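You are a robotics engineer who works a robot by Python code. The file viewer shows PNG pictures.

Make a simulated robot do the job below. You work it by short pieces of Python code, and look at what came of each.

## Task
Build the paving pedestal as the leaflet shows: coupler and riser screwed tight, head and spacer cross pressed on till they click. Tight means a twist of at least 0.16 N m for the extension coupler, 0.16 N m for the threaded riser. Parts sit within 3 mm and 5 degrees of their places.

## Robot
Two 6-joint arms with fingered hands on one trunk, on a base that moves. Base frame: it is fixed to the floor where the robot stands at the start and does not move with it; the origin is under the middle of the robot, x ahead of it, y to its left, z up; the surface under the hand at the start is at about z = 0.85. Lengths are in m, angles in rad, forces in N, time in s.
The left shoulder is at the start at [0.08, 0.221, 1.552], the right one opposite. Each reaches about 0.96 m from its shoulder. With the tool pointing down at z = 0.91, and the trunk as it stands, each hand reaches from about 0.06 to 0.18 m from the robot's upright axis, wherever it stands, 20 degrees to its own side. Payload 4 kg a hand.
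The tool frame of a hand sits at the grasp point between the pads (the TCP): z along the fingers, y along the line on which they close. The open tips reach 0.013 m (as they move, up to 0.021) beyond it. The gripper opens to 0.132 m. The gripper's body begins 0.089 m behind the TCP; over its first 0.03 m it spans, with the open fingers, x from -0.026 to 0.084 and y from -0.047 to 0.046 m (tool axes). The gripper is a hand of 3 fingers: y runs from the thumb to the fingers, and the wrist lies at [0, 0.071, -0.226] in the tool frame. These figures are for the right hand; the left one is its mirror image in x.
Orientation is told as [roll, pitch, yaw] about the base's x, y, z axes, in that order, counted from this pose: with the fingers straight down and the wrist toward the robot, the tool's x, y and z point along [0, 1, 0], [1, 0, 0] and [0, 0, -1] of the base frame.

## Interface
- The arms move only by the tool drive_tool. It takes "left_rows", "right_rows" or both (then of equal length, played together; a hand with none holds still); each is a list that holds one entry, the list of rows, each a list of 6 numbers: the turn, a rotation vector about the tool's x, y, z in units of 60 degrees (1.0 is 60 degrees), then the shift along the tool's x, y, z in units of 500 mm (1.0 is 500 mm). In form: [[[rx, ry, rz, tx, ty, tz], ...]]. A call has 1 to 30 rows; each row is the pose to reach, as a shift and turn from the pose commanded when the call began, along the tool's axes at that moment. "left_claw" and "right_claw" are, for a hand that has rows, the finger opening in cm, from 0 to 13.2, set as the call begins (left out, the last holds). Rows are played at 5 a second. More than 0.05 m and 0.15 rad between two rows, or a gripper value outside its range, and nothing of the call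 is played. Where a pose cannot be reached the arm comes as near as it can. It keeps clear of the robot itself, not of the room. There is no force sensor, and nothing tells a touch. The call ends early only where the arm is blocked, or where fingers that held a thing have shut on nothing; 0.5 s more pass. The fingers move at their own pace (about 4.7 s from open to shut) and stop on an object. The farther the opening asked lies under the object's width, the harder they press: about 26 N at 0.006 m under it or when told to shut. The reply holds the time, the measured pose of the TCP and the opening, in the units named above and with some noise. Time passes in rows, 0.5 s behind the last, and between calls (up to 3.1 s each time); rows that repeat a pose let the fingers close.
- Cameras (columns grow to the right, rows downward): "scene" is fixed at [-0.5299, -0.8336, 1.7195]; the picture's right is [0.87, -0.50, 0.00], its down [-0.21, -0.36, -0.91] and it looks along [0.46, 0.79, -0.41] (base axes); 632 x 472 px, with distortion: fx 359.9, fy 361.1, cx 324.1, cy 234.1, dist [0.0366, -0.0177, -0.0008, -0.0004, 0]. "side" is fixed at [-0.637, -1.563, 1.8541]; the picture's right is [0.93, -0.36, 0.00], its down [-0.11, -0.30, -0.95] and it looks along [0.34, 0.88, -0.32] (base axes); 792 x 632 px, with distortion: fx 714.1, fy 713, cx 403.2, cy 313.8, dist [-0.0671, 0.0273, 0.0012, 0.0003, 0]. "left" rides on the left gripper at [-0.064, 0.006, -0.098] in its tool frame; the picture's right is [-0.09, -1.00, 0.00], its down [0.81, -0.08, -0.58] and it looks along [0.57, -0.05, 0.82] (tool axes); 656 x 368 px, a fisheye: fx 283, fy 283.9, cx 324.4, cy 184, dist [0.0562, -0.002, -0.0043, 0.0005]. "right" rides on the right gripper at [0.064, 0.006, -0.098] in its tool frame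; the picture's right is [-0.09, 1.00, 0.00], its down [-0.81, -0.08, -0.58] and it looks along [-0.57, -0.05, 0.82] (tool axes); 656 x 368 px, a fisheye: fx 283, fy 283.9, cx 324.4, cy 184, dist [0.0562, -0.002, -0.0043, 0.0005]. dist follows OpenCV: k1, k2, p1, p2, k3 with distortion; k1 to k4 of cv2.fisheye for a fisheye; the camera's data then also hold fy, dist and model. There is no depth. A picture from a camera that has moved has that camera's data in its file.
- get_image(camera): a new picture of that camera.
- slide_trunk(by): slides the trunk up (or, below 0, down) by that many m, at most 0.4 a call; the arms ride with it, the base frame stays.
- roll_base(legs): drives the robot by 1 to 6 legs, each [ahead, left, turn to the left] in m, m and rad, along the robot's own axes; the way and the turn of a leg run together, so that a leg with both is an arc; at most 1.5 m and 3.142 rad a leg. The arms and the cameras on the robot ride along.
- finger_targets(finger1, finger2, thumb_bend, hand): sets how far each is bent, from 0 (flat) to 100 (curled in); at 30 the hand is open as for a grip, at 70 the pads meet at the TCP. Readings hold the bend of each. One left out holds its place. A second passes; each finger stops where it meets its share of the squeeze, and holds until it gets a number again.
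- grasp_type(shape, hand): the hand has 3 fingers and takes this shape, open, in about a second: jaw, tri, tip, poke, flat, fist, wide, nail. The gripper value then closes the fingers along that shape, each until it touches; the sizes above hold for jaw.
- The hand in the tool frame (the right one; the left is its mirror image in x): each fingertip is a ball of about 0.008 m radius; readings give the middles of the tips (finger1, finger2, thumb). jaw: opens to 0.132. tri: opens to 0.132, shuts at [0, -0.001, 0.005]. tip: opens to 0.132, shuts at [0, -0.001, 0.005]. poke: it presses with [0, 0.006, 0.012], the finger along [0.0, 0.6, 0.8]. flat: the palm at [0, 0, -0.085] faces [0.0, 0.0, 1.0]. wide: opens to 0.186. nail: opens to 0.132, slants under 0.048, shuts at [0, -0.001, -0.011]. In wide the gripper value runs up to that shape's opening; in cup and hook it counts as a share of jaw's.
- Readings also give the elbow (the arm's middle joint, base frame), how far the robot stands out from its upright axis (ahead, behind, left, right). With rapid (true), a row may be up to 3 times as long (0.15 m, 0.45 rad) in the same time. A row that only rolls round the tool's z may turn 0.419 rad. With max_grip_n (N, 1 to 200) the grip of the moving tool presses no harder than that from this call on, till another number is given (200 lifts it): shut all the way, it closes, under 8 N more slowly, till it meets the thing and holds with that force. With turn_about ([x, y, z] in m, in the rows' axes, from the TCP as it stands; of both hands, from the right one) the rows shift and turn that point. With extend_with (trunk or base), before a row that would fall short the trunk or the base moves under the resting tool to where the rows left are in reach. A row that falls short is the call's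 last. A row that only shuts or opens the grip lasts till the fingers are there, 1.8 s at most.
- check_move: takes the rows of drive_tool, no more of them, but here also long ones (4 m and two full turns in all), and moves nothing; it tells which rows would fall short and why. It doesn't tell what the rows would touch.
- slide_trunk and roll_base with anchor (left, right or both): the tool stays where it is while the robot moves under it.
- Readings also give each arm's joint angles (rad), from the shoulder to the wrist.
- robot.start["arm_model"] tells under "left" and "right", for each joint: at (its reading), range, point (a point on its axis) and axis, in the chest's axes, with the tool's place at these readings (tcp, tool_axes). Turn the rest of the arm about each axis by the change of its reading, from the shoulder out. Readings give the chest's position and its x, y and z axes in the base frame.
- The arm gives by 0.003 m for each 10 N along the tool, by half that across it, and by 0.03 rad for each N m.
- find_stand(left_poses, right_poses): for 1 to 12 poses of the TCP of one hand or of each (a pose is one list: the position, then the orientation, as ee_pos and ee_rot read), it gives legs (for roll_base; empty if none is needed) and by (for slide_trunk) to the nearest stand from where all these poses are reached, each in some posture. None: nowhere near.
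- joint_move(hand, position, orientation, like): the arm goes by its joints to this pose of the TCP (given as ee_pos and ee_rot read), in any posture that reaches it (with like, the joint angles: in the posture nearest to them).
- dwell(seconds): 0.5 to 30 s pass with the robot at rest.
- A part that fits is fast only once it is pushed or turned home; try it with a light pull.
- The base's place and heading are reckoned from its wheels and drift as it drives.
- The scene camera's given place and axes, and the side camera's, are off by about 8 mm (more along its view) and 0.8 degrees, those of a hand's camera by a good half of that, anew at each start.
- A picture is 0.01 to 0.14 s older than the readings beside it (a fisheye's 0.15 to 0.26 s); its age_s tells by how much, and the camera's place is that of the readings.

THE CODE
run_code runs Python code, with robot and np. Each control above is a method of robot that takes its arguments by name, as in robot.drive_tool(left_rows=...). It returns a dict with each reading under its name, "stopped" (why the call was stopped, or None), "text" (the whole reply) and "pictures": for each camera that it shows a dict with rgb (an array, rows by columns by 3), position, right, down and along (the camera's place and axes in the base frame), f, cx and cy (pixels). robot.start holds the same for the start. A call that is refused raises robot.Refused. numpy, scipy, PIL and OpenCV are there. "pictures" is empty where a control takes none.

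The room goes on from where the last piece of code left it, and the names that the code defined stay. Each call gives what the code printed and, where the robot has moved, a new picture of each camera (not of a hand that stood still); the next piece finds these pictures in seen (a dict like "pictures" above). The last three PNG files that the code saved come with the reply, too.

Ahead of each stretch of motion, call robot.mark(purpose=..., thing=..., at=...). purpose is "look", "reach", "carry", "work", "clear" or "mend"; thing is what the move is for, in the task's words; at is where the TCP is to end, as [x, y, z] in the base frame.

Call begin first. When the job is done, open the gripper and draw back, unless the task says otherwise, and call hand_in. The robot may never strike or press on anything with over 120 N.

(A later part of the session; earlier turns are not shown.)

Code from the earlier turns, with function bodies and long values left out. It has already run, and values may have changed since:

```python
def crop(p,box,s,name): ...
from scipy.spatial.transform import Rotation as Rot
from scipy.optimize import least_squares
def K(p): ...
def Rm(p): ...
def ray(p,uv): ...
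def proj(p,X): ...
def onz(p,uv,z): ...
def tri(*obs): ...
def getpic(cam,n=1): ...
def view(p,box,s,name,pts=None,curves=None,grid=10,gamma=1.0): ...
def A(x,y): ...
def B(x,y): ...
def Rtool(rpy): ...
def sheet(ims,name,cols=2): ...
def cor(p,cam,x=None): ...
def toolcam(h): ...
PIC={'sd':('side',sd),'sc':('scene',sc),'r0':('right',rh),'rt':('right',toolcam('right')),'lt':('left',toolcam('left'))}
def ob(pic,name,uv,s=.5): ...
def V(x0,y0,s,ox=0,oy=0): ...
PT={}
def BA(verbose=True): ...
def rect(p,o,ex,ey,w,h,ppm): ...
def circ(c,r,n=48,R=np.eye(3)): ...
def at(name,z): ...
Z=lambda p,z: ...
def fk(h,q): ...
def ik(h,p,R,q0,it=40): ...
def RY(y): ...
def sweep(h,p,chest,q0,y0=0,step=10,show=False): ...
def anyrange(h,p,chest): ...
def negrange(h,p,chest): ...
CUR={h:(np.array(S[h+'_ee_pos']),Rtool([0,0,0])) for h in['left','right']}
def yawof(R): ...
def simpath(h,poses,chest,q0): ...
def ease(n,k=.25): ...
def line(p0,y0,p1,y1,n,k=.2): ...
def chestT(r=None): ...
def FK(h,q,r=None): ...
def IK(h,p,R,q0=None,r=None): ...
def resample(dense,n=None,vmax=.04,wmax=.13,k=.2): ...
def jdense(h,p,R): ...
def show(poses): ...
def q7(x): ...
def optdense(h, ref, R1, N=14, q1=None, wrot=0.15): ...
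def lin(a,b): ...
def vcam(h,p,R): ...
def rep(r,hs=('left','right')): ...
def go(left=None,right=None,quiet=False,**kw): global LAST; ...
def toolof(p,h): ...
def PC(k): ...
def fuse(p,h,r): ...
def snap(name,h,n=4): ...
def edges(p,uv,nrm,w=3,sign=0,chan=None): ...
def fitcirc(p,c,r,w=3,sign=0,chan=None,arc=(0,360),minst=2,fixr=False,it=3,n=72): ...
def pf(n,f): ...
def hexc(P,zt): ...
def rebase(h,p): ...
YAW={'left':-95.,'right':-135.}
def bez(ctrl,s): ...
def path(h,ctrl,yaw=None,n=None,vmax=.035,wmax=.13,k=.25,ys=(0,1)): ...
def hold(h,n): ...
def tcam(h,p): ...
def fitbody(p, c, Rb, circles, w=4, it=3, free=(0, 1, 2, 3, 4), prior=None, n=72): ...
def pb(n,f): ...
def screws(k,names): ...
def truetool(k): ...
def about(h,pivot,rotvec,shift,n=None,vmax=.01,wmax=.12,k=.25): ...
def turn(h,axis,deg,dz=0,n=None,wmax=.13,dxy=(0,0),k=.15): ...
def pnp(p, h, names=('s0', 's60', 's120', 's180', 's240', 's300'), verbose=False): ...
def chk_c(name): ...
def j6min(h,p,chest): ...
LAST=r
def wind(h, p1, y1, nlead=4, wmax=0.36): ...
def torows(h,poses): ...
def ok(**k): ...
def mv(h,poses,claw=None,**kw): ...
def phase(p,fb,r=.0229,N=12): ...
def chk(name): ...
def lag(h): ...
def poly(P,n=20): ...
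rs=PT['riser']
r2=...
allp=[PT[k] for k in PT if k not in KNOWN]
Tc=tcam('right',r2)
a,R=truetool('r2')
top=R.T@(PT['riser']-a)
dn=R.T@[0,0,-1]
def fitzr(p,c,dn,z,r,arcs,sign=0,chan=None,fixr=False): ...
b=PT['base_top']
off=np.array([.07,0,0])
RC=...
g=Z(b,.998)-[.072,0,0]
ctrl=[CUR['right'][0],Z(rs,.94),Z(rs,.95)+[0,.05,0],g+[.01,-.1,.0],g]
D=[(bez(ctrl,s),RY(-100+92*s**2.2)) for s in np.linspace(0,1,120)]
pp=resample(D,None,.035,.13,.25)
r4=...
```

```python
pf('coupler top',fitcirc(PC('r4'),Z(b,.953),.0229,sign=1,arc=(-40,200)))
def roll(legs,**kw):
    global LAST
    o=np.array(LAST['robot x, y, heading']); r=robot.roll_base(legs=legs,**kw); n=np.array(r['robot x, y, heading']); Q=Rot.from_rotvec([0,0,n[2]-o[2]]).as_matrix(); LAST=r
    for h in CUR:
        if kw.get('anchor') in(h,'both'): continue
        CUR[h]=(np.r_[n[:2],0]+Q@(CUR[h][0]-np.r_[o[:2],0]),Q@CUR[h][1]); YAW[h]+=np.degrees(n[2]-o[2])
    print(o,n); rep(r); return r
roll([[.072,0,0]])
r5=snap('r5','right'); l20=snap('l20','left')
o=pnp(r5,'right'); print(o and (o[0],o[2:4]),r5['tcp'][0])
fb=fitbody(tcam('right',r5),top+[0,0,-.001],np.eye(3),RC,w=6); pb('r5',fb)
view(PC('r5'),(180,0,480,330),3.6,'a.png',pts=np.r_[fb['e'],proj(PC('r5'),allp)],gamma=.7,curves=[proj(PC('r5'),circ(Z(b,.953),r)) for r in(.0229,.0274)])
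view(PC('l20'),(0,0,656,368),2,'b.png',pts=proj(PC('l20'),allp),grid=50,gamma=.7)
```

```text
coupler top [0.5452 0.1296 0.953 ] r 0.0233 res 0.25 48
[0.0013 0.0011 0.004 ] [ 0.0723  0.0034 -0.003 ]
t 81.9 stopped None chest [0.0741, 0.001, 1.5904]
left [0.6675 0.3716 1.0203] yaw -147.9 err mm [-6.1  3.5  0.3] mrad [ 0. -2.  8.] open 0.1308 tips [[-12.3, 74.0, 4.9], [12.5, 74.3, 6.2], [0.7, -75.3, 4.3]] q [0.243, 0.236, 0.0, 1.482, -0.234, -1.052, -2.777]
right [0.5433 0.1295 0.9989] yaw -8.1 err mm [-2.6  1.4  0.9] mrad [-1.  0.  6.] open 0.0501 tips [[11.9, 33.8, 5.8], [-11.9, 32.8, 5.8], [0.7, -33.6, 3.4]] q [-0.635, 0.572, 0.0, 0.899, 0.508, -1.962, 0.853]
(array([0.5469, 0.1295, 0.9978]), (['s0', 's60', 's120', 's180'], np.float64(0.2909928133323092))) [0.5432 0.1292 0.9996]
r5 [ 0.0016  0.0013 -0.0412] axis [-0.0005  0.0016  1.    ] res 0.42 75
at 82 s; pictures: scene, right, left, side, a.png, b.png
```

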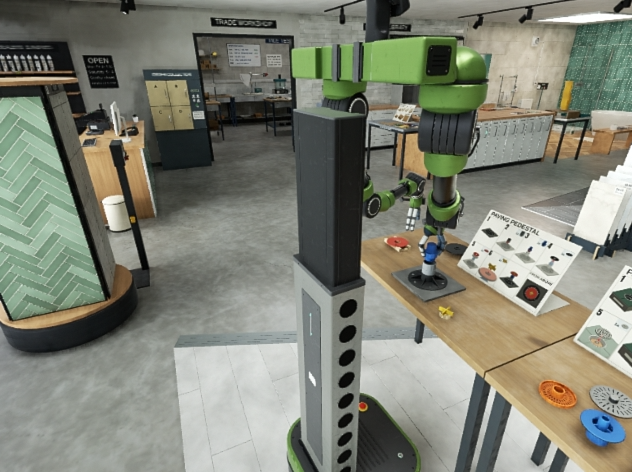

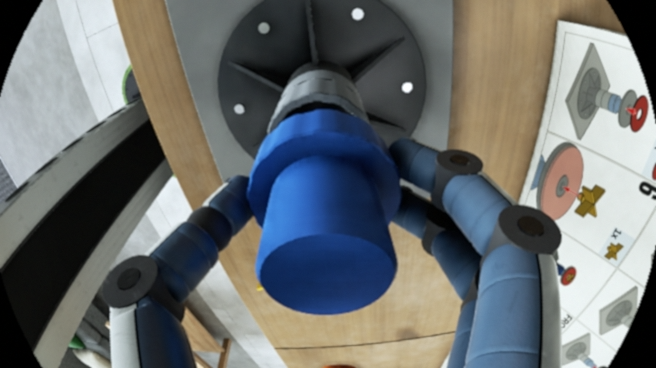

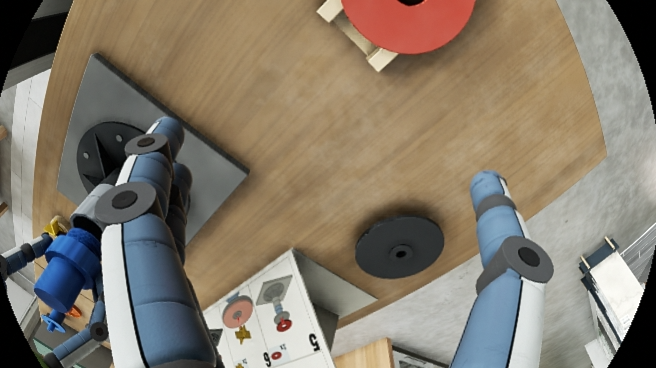

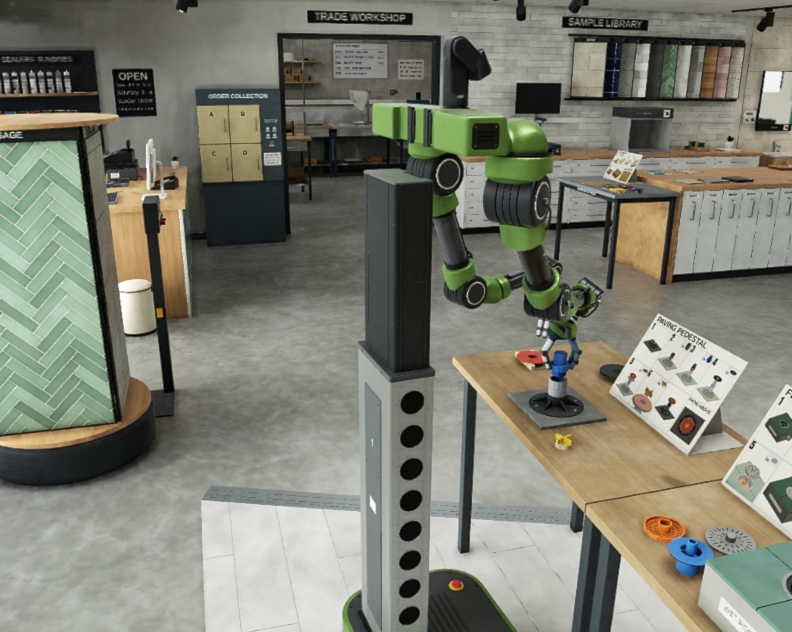

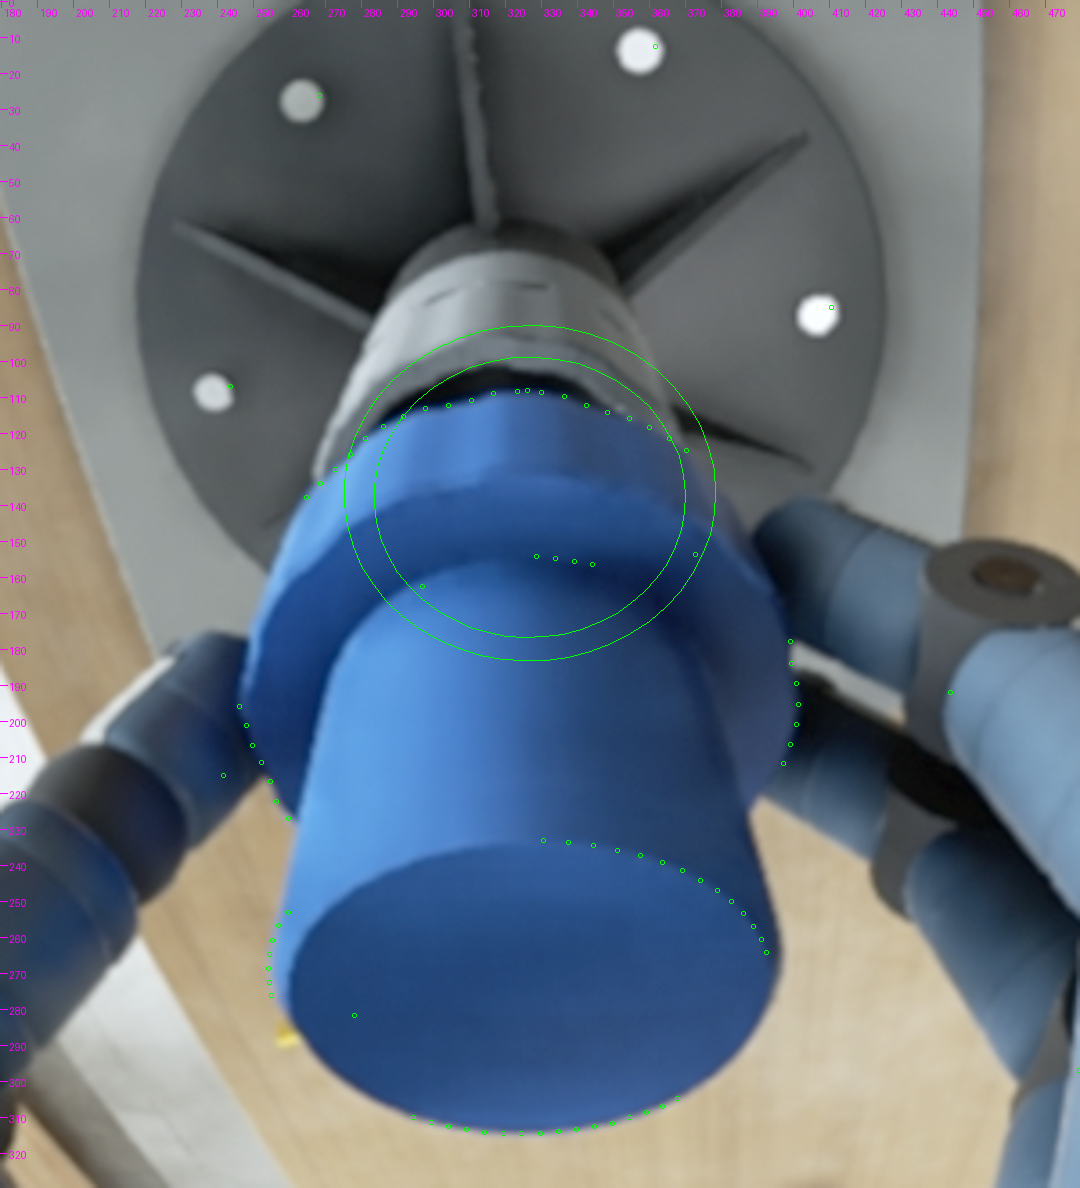

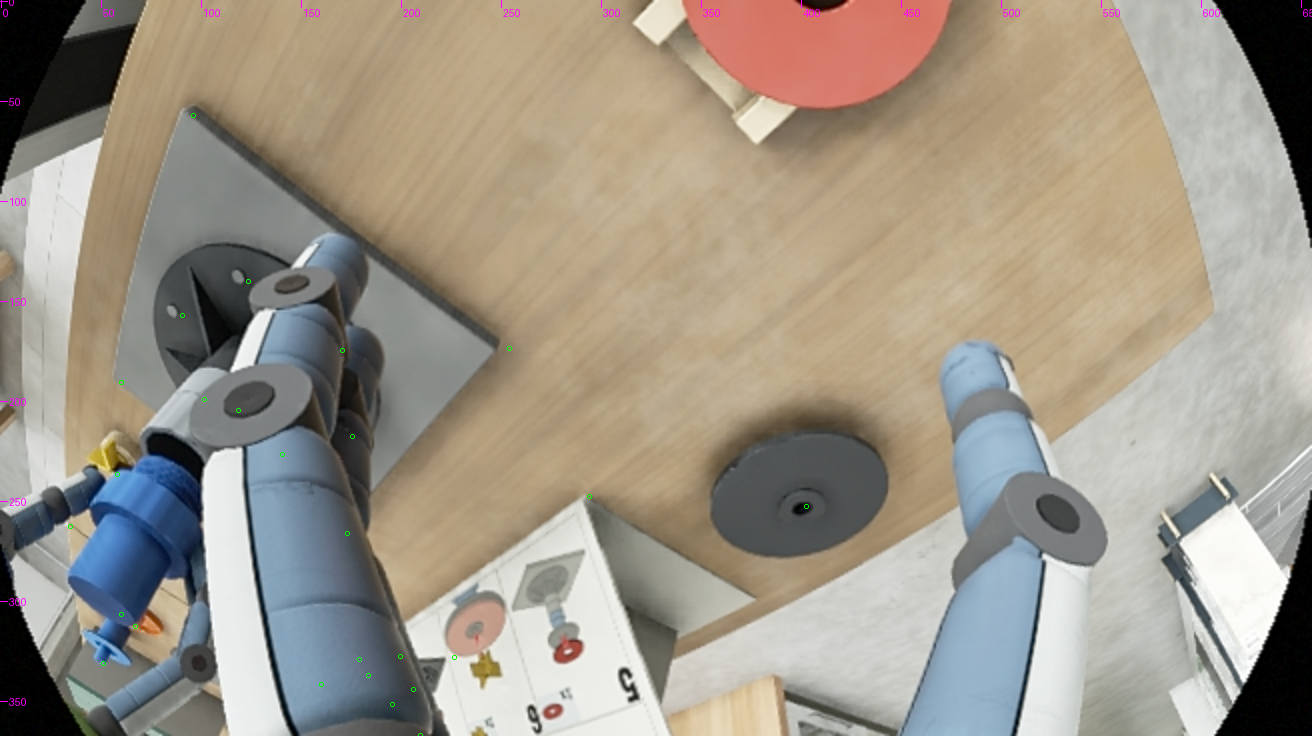

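```python
RC=[(0,.0192,[(-85,85)],0,None),(0,.0192,[(150,210)],0,None),(.035,.02,[(-60,60)],0,None),(.0359,.0289,[(-112,-85),(85,112)],-1,[-1,0,1]),(.0553,.0285,[(-50,50)],0,None)]
for k in('r2','r3','r4','r5'):
    fb=fitbody(tcam('right',PIC[k][1]),top+[0,.001,0],np.eye(3),RC,w=4); pb(k,fb); print('   tip',fb['c']+.073*fb['ax'])
o4=pnp(r4,'right'); print('r4',o4 and (o4[0]-r4['tcp'][0],o4[2:4]))
L=PC('l20'); a=V(0,0,2)
for n,xy in dict(slab_fr=(498,347),slab_fl=(184,110),s120=(238,277),s180=(172,311),head=(801,508)).items(): print(n,PT[n]-onz(L,a(*xy),PT[n][2])[0])
print('red',PT['red']-fitcirc(L,PT['red']-[.004,0,0],.059,sign=-1,chan=[1,-1,0],w=6,arc=(-140,-10),fixr=True)['c'])
a,R,_,_,q=o; fc=fitcirc(q,Z(b,.953),.0231,sign=1,arc=(70,130),fixr=True); pf('coupler rim',fc)
print('tip',a+R@(fb['c']+.073*fb['ax']),'axis',R@fb['ax'],'tool rot',Rot.from_matrix(R@RY(-8).T).as_rotvec())
L2=dict(L); L2['position']=L['position']+[.005,0,0]
cur=[proj(L2,circ(Z(b,.953),r)) for r in(.0229,.0274)]+[proj(L2,circ(a+R@(fb['c']+z*fb['ax']),r)) for z,r in((0,.0192),(.0359,.0289),(.073,.022))]
sheet([view(L2,(25,190,125,320),6,None,curves=cur,gamma=.7),view(q,(250,50,400,180),4,None,gamma=.7,pts=fc['e'],curves=[proj(q,circ(Z(b,z),r)) for z,r in((.953,.0229),(.953,.0274),(.9025,.0272))])],'a.png')
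```

```text
r2 [ 0.0002  0.0001 -0.0404] axis [0.0249 0.0005 0.9997] res 0.30 99
   tip [0.002  0.0001 0.0326]
r3 [ 0.0007  0.0017 -0.041 ] axis [ 0.0174 -0.0095  0.9998] res 0.32 99
   tip [0.0019 0.001  0.032 ]
r4 [ 0.0009  0.0021 -0.041 ] axis [ 0.0126 -0.0187  0.9997] res 0.45 100
   tip [0.0018 0.0008 0.032 ]
r5 [ 0.001   0.0024 -0.0411] axis [ 0.0128 -0.0219  0.9997] res 0.37 98
   tip [0.002  0.0008 0.0319]
r4 None
slab_fr [0.0063 0.0002 0.    ]
slab_fl [0.0074 0.0006 0.    ]
s120 [0.0076 0.0017 0.    ]
s180 [0.0082 0.0016 0.    ]
head [0.0028 0.0031 0.    ]
red [0.0065 0.0002 0.    ]
coupler rim [0.545  0.1295 0.953 ] r 0.0231 res 0.11 12
tip [0.548  0.1313 0.966 ] axis [-0.0202  0.0149 -0.9997] tool rot [-0.0008  0.0003  0.0023]
at 82 s; pictures: a.png
```

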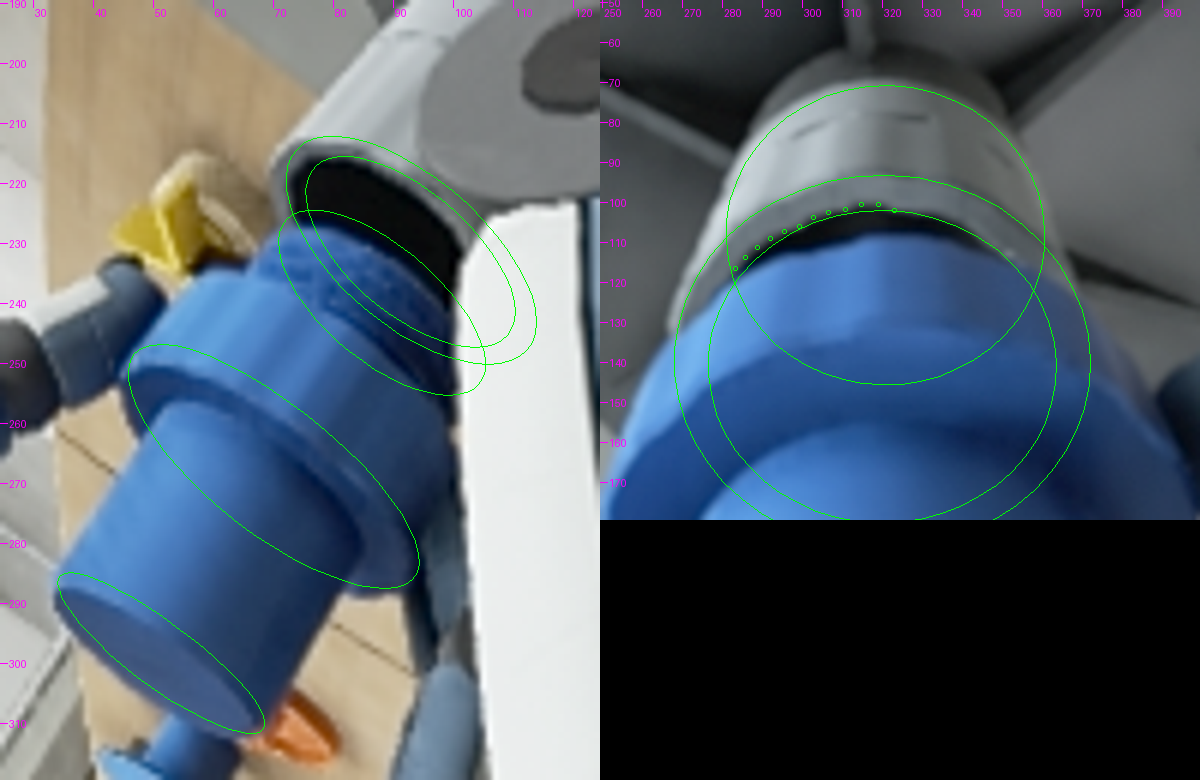

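```python
ODO={'right':np.array([.0042,0,0]),'left':np.array([.0062,.0008,0])}
def fuse(p,h,r):
    a,R=toolof(p,h); a2=np.array(r[h+'_ee_pos']); R2=Rtool(r[h+'_ee_rot']); a=(a+a2)/2+ODO[h]; R=Rot.from_matrix([R,R2]).mean().as_matrix()
    t=toolcam(h); q=dict(p); q['position']=a+R@t['position']; q['right'],q['down'],q['along']=(R@Rm(t)).T; q['tcp']=(a,R); return q
def rep(r,hs=('left','right')):
    print('t',r['t'],'stopped',r['stopped'],'chest',r['chest position'])
    for h in hs:
        R=Rtool(r[h+'_ee_rot']); p=np.array(r[h+'_ee_pos'])+ODO[h]; print(h,p,'yaw %.1f'%yawof(R),'err mm',((p-CUR[h][0])*1e3).round(1),'mrad',(Rot.from_matrix(R@CUR[h][1].T).as_rotvec()*1e3).round(0),'open',r[h+'_opening'],'tips',(np.array(r[h+'_fingertips'])*1e3).round(1).tolist(),'q',r[h+'_joint angles'])
CUR['right']=(np.array([.5472,.1293,.998]),RY(-8)); CUR['left']=(np.array([.6745,.3715,1.02]),RY(-148)); YAW.update(left=-148.,right=-8.)
piv=CUR['right'][0]+CUR['right'][1]@(fb['c']+.073*fb['ax']); p0,Rc=CUR['right']; D=[]
for s in np.linspace(0,1,60):
    u=min(1,s/.45); u=u*(2-u); Q=Rot.from_rotvec(np.cross([-.016,0,-1],[0,0,-1])*u).as_matrix(); D.append((piv+Q@(p0-piv)+np.array([-.0027*u,-.0013*u,-.0205*s]),Q@Rc))
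pp=resample(D,None,.004,.1,.25)
robot.mark(purpose='carry',thing='threaded riser',at=pp[-1][0].tolist()); mv('right',pp)
HR={'c':fb['c']}
def chk_r(name):
    p=snap(name,'right',3); fb=fitbody(tcam('right',p),HR['c'],np.eye(3),RC,w=6); HR['c']=fb['c']; pb('in hand',fb)
    o=pnp(p,'right'); a,R=o[:2] if o else p['tcp']
    print('pnp',o and o[2:4],'tcp',a,'read',p['tcp'][0],'top',a+R@fb['c'],'tip',a+R@(fb['c']+.073*fb['ax']),'axis',R@fb['ax']); return fb
fb=chk_r('r6')
lv=[view(getpic('left',3),(25,190,125,320),6,None,gamma=.7)]; sheet(lv+[view(PIC['r6'][1],(235,60,415,325),3,None,gamma=.7)],'a.png')
```

```text
t 83.8 stopped None chest [0.077, 0.0022, 1.5906]
right [0.5482 0.1286 0.9788] yaw -8.0 err mm [4.2 0.6 1.3] mrad [ 4.  0. -0.] open 0.05 tips [[11.8, 34.1, 4.8], [-11.9, 32.8, 5.8], [0.7, -33.6, 3.4]] q [-0.641, 0.565, 0.0, 0.859, 0.49, -1.901, 0.826]
in hand [ 0.0003  0.002  -0.0412] axis [ 0.0282 -0.0179  0.9994] res 0.39 96
pnp (['s0', 's60', 's120', 's180'], np.float64(0.2629286157215063)) tcp [0.5442 0.1284 0.9792] read [0.5478 0.1287 0.9793] top [0.5456 0.1283 1.0204] tip [0.5457 0.1307 0.9474] axis [ 0.0011  0.0329 -0.9995]
at 84 s; pictures: scene, right, side, a.png
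```

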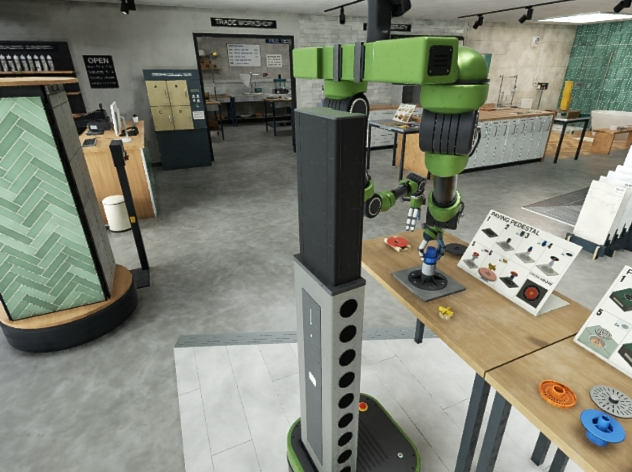

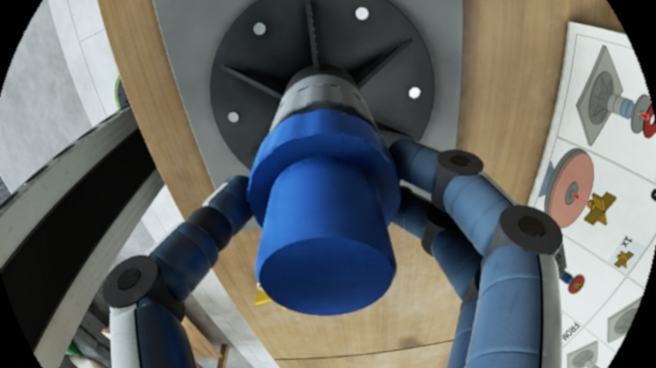

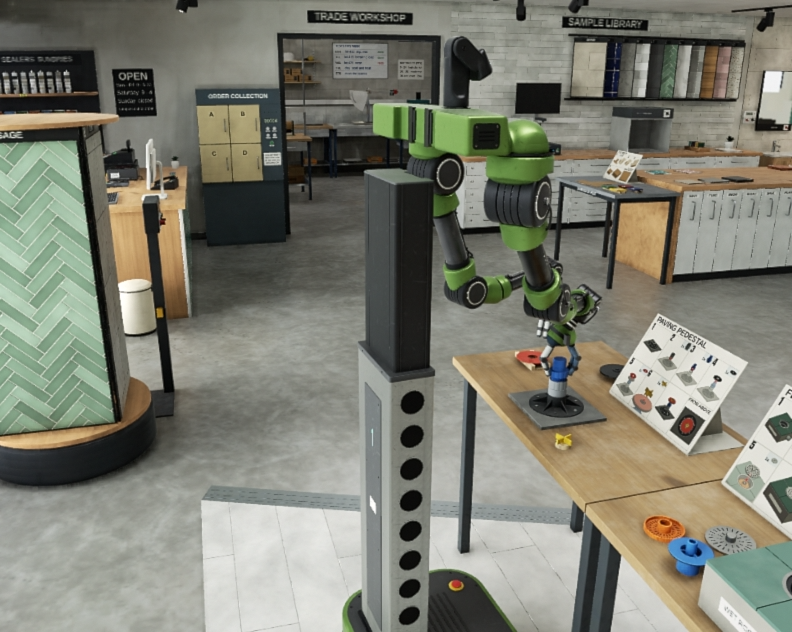

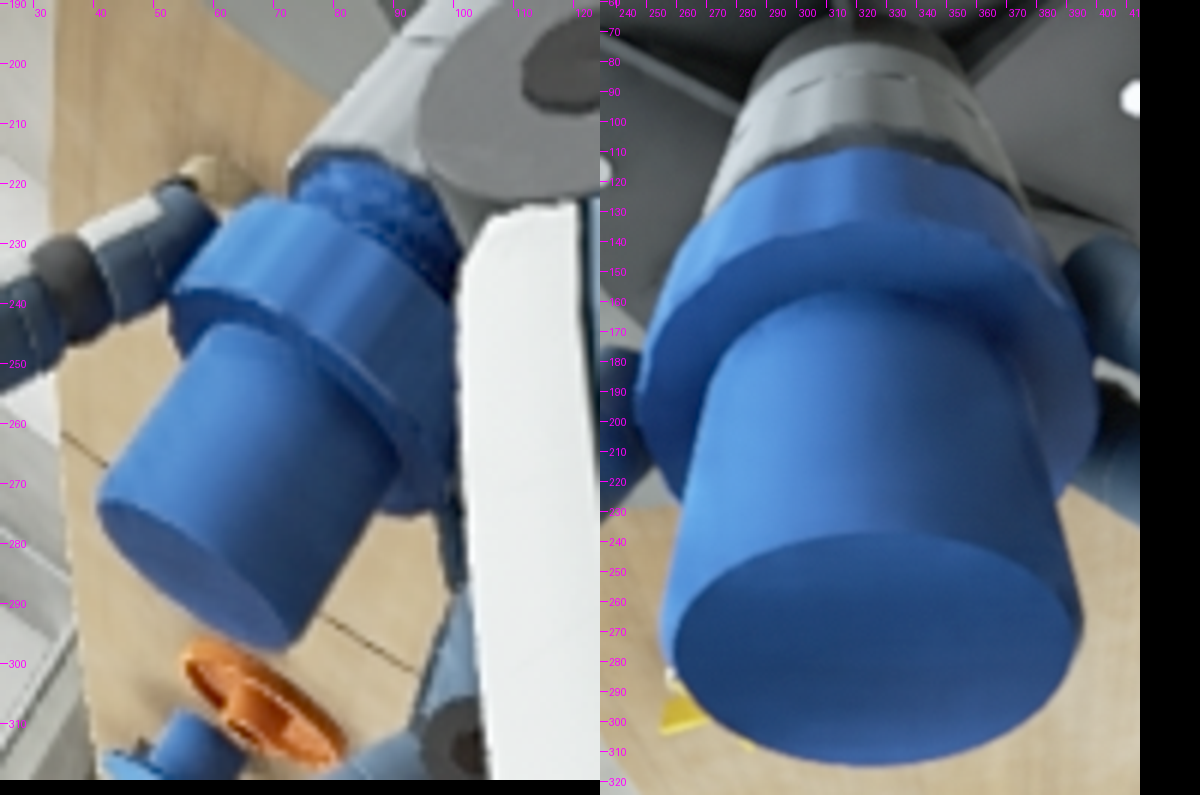

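```python
ODO={'right':np.array([.0006,0,0]),'left':np.array([.001,0,0])}
AXR=np.array([.5455,.1290])
def phase_r(p,fb):
    c=fb['c']+.0553*fb['ax']; f=fitcirc(p,c,.0285,arc=(-58,58),n=300,minst=1,w=2.5,it=2); X=onz(p,f['e'],c[2])-c; t=np.arctan2(X[:,1],X[:,0]); rr=np.hypot(X[:,0],X[:,1])
    Am=np.c_[np.ones_like(t),np.cos(t),np.sin(t),np.cos(12*t),np.sin(12*t)]; x=np.linalg.lstsq(Am,rr,rcond=None)[0]; return round(np.hypot(*x[3:])*1e3,2),round(np.degrees(np.arctan2(x[4],x[3]))/12,1)
def chkr(name):
    fb=chk_r(name); fb['ph']=phase_r(tcam('right',PIC[name][1]),fb); print('phase',fb['ph']); return fb
print(phase_r(tcam('right',PIC['r6'][1]),fb))
pp=turn('right',AXR,-122,-.0022,wmax=.14)
if ok(right=pp):
    robot.mark(purpose='work',thing='threaded riser',at=pp[-1][0].tolist()); mv('right',pp); fb=chkr('r7')
    lv.append(view(getpic('left',3),(25,190,125,320),6,None,gamma=.7)); sheet(lv,'a.png')
    pp=wind('right',Z(AXR,.976),208,wmax=.28); print(len(pp),ok(right=pp))
```

```text
(np.float64(0.12), np.float64(7.8))
t 87.9 stopped None chest [0.0758, 0.0021, 1.5907]
right [0.5441 0.1314 0.9774] yaw -129.8 err mm [-1.4  0.6  2.1] mrad [ 2. -0.  3.] open 0.0504 tips [[11.6, 32.1, 5.1], [-12.1, 31.8, 4.7], [0.7, -33.6, 3.4]] q [-0.714, 0.208, 0.0, 1.395, 0.126, -0.925, 2.937]
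in hand [ 0.0006  0.0012 -0.0417] axis [ 0.0229 -0.0117  0.9997] res 0.46 98
pnp (['s0', 's60', 's240'], np.float64(0.5658811048885326)) tcp [0.5455 0.1307 0.9768] read [0.5447 0.1315 0.978 ] top [0.5454 0.1299 1.0185] tip [0.5468 0.1286 0.9455] axis [ 0.0192 -0.017  -0.9997]
phase (np.float64(0.16), np.float64(12.9))
26 True
at 88 s; pictures: scene, right, side, a.png
```

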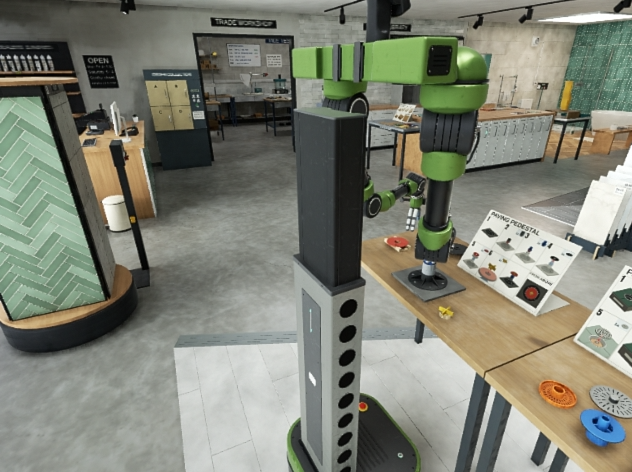

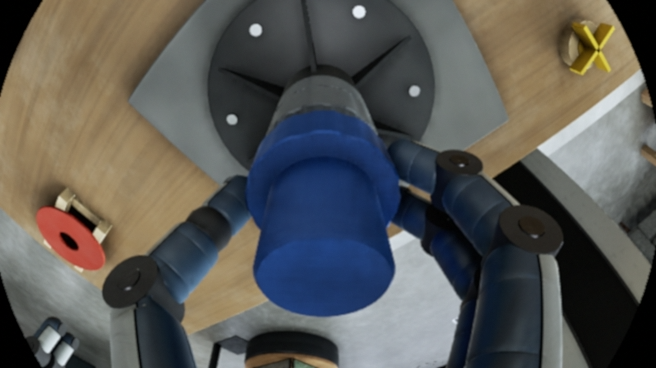

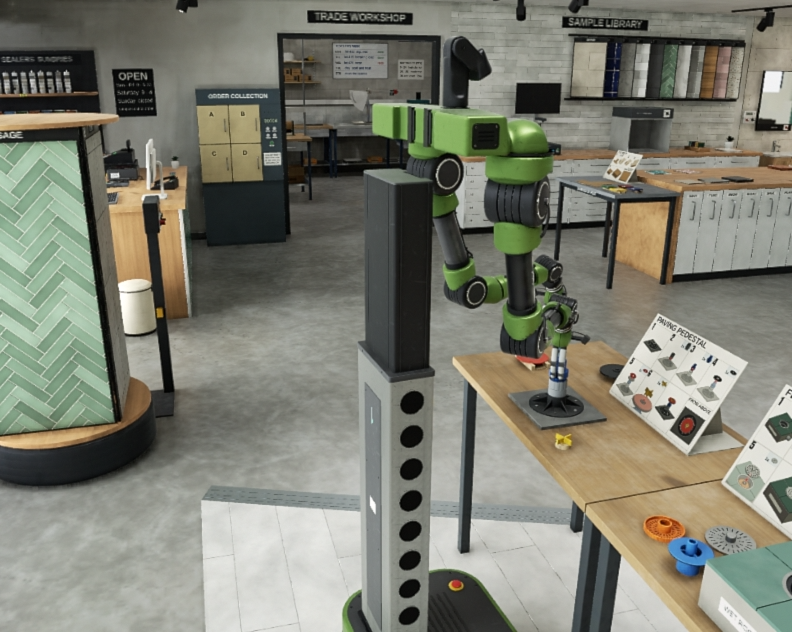

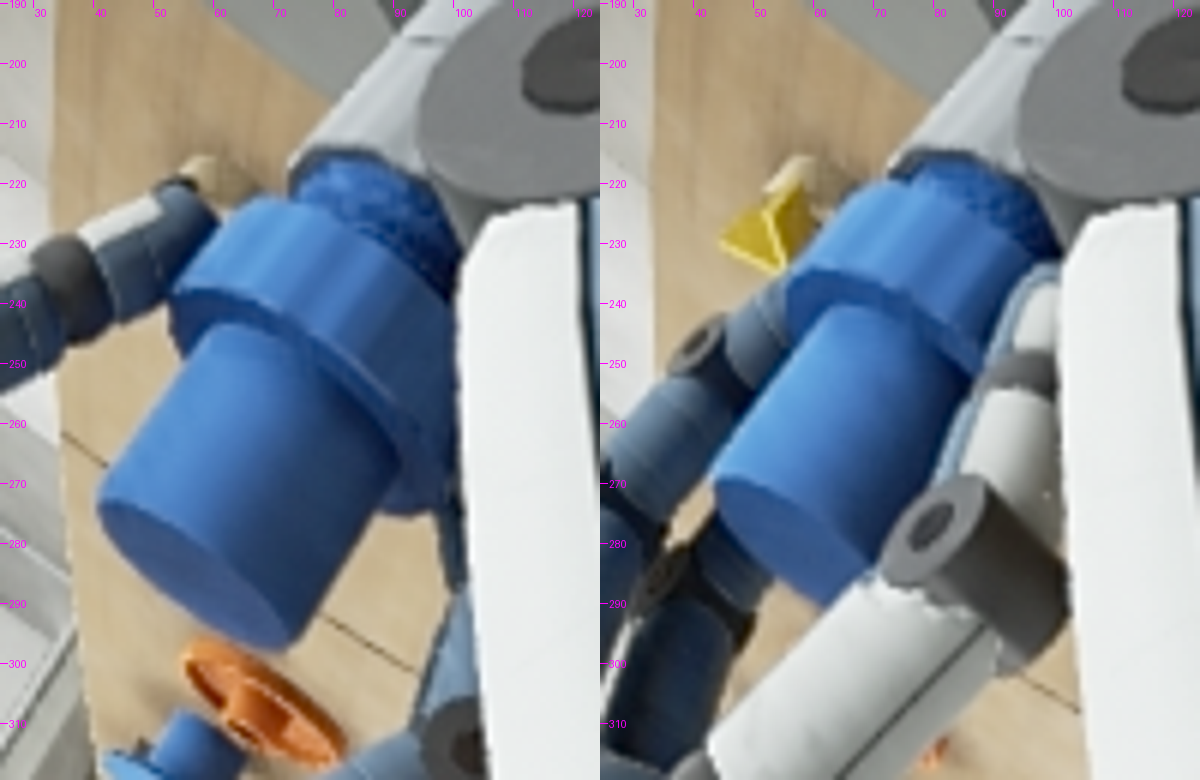

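```python
mv('right',hold('right',1),claw=7.4,quiet=True)
pp=wind('right',Z(AXR,.976),208,wmax=.28); r=mv('right',pp)
if not r['stopped']:
    mv('right',hold('right',1),claw=4.0,max_grip_n=12); fb=chkr('r8')
    pp=turn('right',AXR,-338,-.0038,wmax=.235); print(len(pp))
    if ok(right=pp):
        mv('right',pp); fb=chkr('r9')
        lv.append(view(getpic('left',3),(25,190,125,320),6,None,gamma=.7)); sheet(lv[-2:],'a.png')
```

```text
t 95.7 stopped None chest [0.0758, 0.0023, 1.5907]
right [0.5437 0.1286 0.9754] yaw -152.1 err mm [-1.8 -0.4 -0.6] mrad [ 2.  1. -1.] open 0.0734 tips [[12.4, 43.4, 4.3], [-12.2, 43.8, 5.0], [-0.5, -45.4, 4.1]] q [-0.77, 0.195, 0.0, 1.401, -0.223, -0.93, -2.786]
t 96.9 stopped None chest [0.0773, 0.0027, 1.5915]
right [0.5454 0.1294 0.9755] yaw -151.8 err mm [-0.1  0.4 -0.5] mrad [2. 3. 3.] open 0.0514 tips [[11.8, 30.7, 5.2], [-11.7, 31.0, 5.0], [-0.4, -36.6, 3.8]] q [-0.768, 0.197, 0.0, 1.4, -0.218, -0.929, -2.794]
in hand [ 0.0003 -0.0003 -0.0446] axis [ 0.0374 -0.0048  0.9993] res 0.68 97
pnp (['s0', 's60', 's240'], np.float64(0.30992534749901784)) tcp [0.5453 0.1287 0.9746] read [0.5442 0.13   0.9763] top [0.5458 0.1285 1.0192] tip [0.5472 0.1263 0.9463] axis [ 0.0197 -0.0292 -0.9994]
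phase (np.float64(0.07), np.float64(-2.2))
29
t 103.2 stopped None chest [0.077, 0.0024, 1.5915]
right [0.5456 0.1298 0.9716] yaw -129.8 err mm [ 0.1  0.8 -0.6] mrad [-2.  4.  3.] open 0.0509 tips [[11.8, 30.7, 5.2], [-11.7, 31.0, 5.0], [-0.4, -36.6, 3.8]] q [-0.709, 0.197, 0.0, 1.391, 0.138, -0.902, 2.929]
in hand [-0.0005 -0.0009 -0.0439] axis [ 0.0277 -0.0042  0.9996] res 0.38 100
pnp (['s0', 's60', 's240', 's300'], np.float64(0.3821454802869937)) tcp [0.5455 0.1285 0.9711] read [0.5448 0.1297 0.9718] top [0.5459 0.1295 1.0149] tip [0.5473 0.1284 0.942 ] axis [ 0.0198 -0.0157 -0.9997]
phase (np.float64(0.22), np.float64(-6.7))
at 103 s; pictures: scene, right, side, a.png
```

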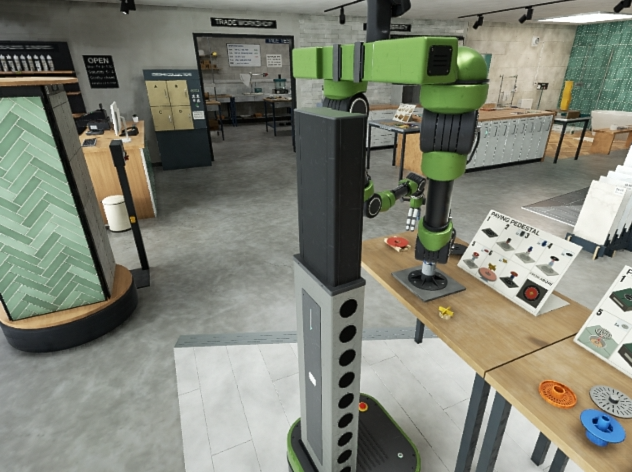

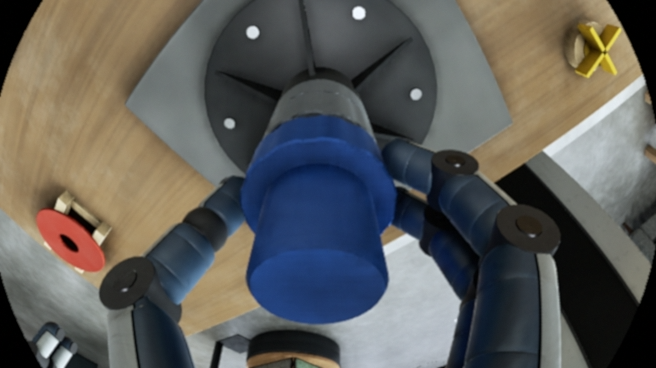

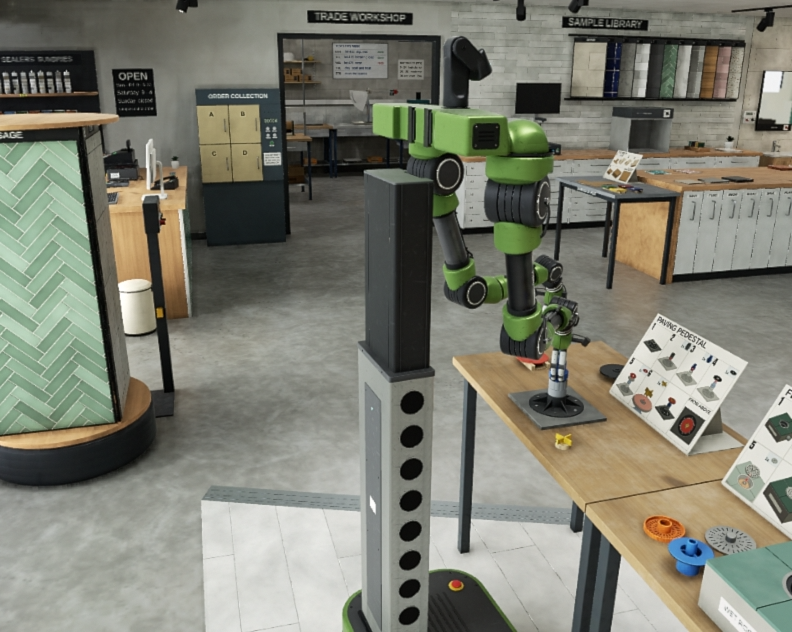

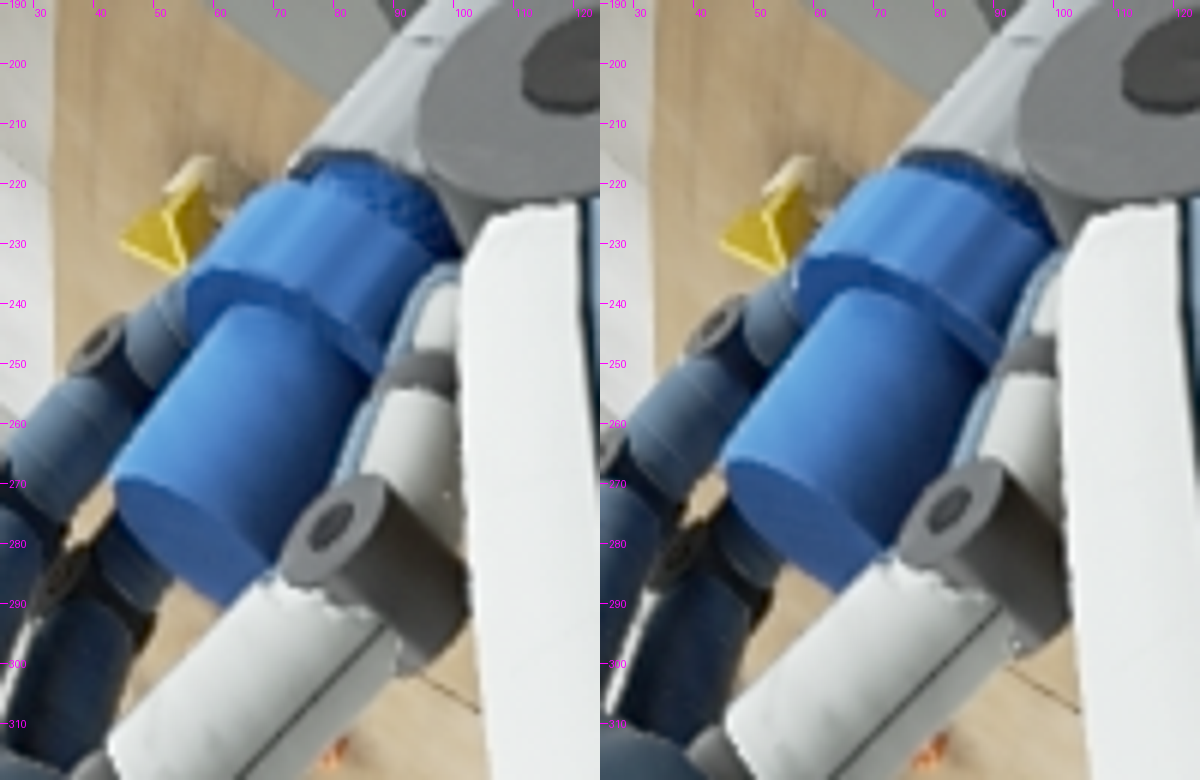

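```python
def stroke(z0,deg,names):
    mv('right',hold('right',1),claw=7.4,quiet=True)
    pp=turn('right',AXR,208-YAW['right'],z0-CUR['right'][0][2],wmax=.29)
    if not ok(right=pp): return
    r=mv('right',pp,quiet=True)
    if r['stopped']: return
    mv('right',hold('right',1),claw=4.0,max_grip_n=12); chkr(names[0])
    pp=turn('right',AXR,deg,deg/360*.004,wmax=.235)
    if ok(right=pp):
        mv('right',pp); chkr(names[1])
        lv.append(view(getpic('left',3),(25,190,125,320),6,None,gamma=.7)); sheet(lv[-2:],'a.png')
stroke(.9745,-338,['r10','r11'])
```

```text
t 110.7 stopped None chest [0.0772, 0.003, 1.5898]
right [0.5443 0.1284 0.9738] yaw -151.9 err mm [-1.2 -0.6 -0.7] mrad [1. 0. 2.] open 0.0515 tips [[12.3, 30.8, 5.7], [-12.1, 31.1, 4.7], [-0.1, -36.1, 4.7]] q [-0.768, 0.197, 0.0, 1.396, -0.222, -0.923, -2.791]
in hand [-0.0009 -0.0011 -0.0415] axis [ 0.026  -0.0004  0.9997] res 0.31 97
pnp (['s0', 's60', 's240'], np.float64(0.29052826930261233)) tcp [0.5451 0.1285 0.973 ] read [0.5442 0.1288 0.9741] top [0.5457 0.1298 1.0145] tip [0.5466 0.1282 0.9415] axis [ 0.0128 -0.0212 -0.9997]
phase (np.float64(0.21), np.float64(2.8))
t 117.0 stopped None chest [0.0773, 0.0025, 1.5898]
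right [0.5446 0.1289 0.969 ] yaw -129.9 err mm [-0.9 -0.1 -1.7] mrad [-3. -0.  1.] open 0.0509 tips [[12.3, 30.8, 5.7], [-12.1, 31.1, 4.7], [-0.1, -36.1, 4.7]] q [-0.712, 0.195, 0.0, 1.389, 0.129, -0.895, 2.934]
in hand [-0.0005 -0.001  -0.0411] axis [ 0.02   -0.0023  0.9998] res 0.36 99
pnp (['s0', 's60', 's240', 's300'], np.float64(0.2540296399556752)) tcp [0.5453 0.1285 0.9698] read [0.5444 0.1298 0.97  ] top [0.5455 0.1297 1.0109] tip [0.5468 0.1287 0.938 ] axis [ 0.0175 -0.0143 -0.9997]
phase (np.float64(0.33), np.float64(-8.2))
at 117 s; pictures: scene, side, a.png
```

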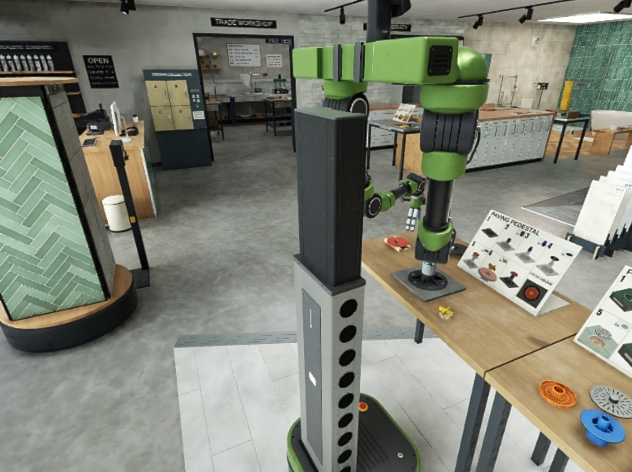

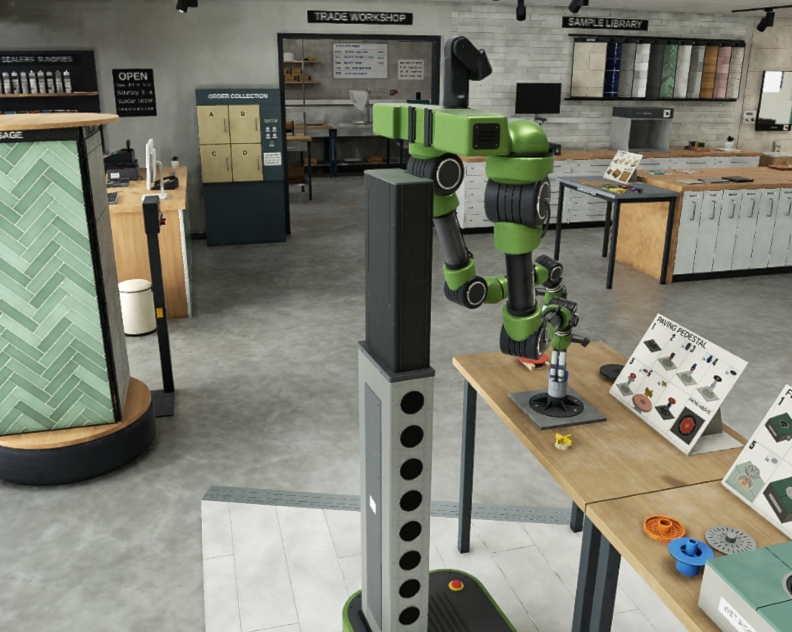

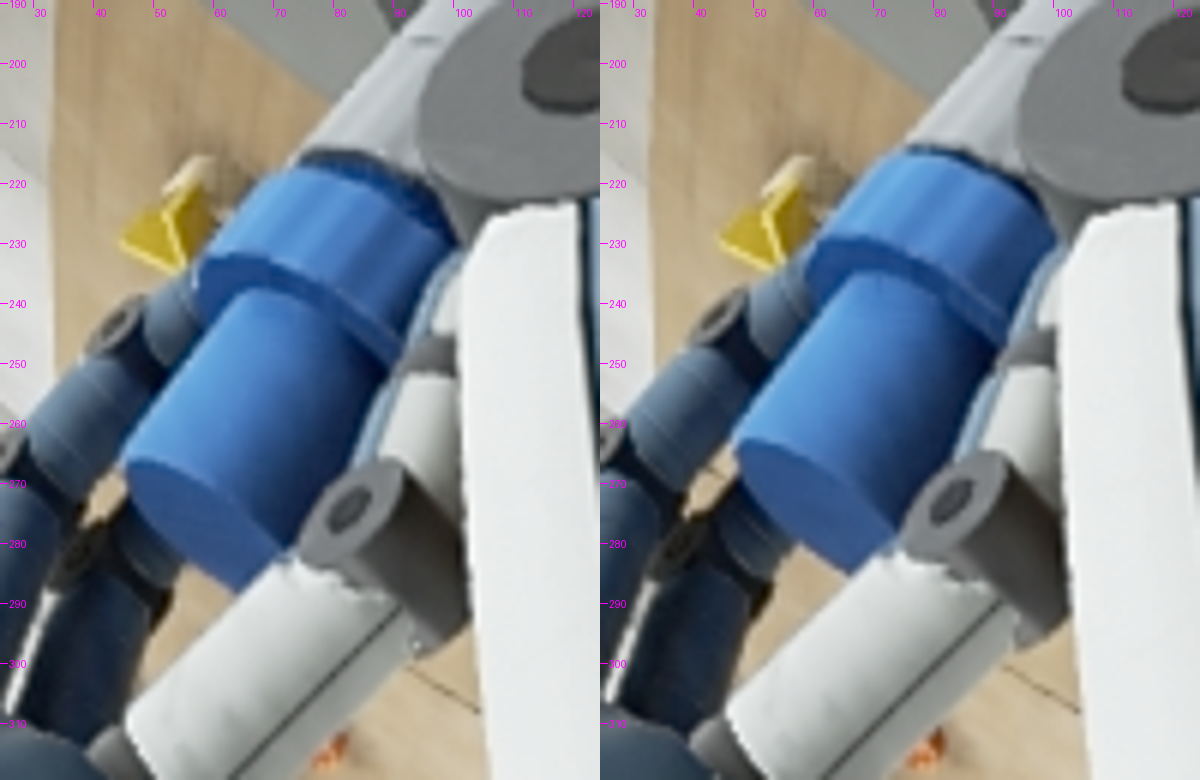

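```python
stroke(.9725,-300,['r12','r13'])
sheet([view(PIC[k][1],(235,60,415,325),3.3,None,gamma=.6) for k in('r12','r13')],'b.png')
```

```text
t 124.8 stopped None chest [0.0774, 0.0017, 1.5905]
right [0.546  0.1298 0.9718] yaw -151.9 err mm [ 0.5  0.8 -0.7] mrad [ 1. -3.  1.] open 0.0513 tips [[12.3, 31.7, 5.4], [-11.6, 32.1, 4.6], [0.4, -36.4, 4.5]] q [-0.77, 0.199, 0.0, 1.389, -0.225, -0.916, -2.789]
in hand [-0.0009 -0.0008 -0.0392] axis [0.0237 0.0045 0.9997] res 0.35 95
pnp (['s0', 's60', 's240'], np.float64(0.2925415244598355)) tcp [0.5454 0.1287 0.9716] read [0.5452 0.13   0.9723] top [0.5457 0.1298 1.0108] tip [0.5464 0.1282 0.9378] axis [ 0.0094 -0.0216 -0.9997]
phase (np.float64(0.23), np.float64(-0.6))
t 130.4 stopped None chest [0.0752, 0.0016, 1.5908]
right [0.5399 0.1298 0.9688] yaw -91.2 err mm [-5.6  0.8 -0.4] mrad [ 0. 12. 15.] open 0.0489 tips [[12.1, 33.3, 6.2], [-12.1, 30.1, 4.7], [0.4, -34.4, 3.8]] q [-0.625, 0.267, 0.0, 1.286, 0.599, -1.164, 2.089]
in hand [ 0.0039  0.0004 -0.0408] axis [-0.0719 -0.0273  0.997 ] res 0.48 89
pnp (['s60', 's120', 's300'], np.float64(0.32945493641611284)) tcp [0.5404 0.1295 0.9683] read [0.5396 0.1305 0.9692] top [0.5448 0.129  1.0091] tip [0.5387 0.1311 0.9364] axis [-0.0833  0.0285 -0.9961]
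phase (np.float64(0.12), np.float64(13.5))
at 130 s; pictures: scene, right, side, a.png, b.png
```

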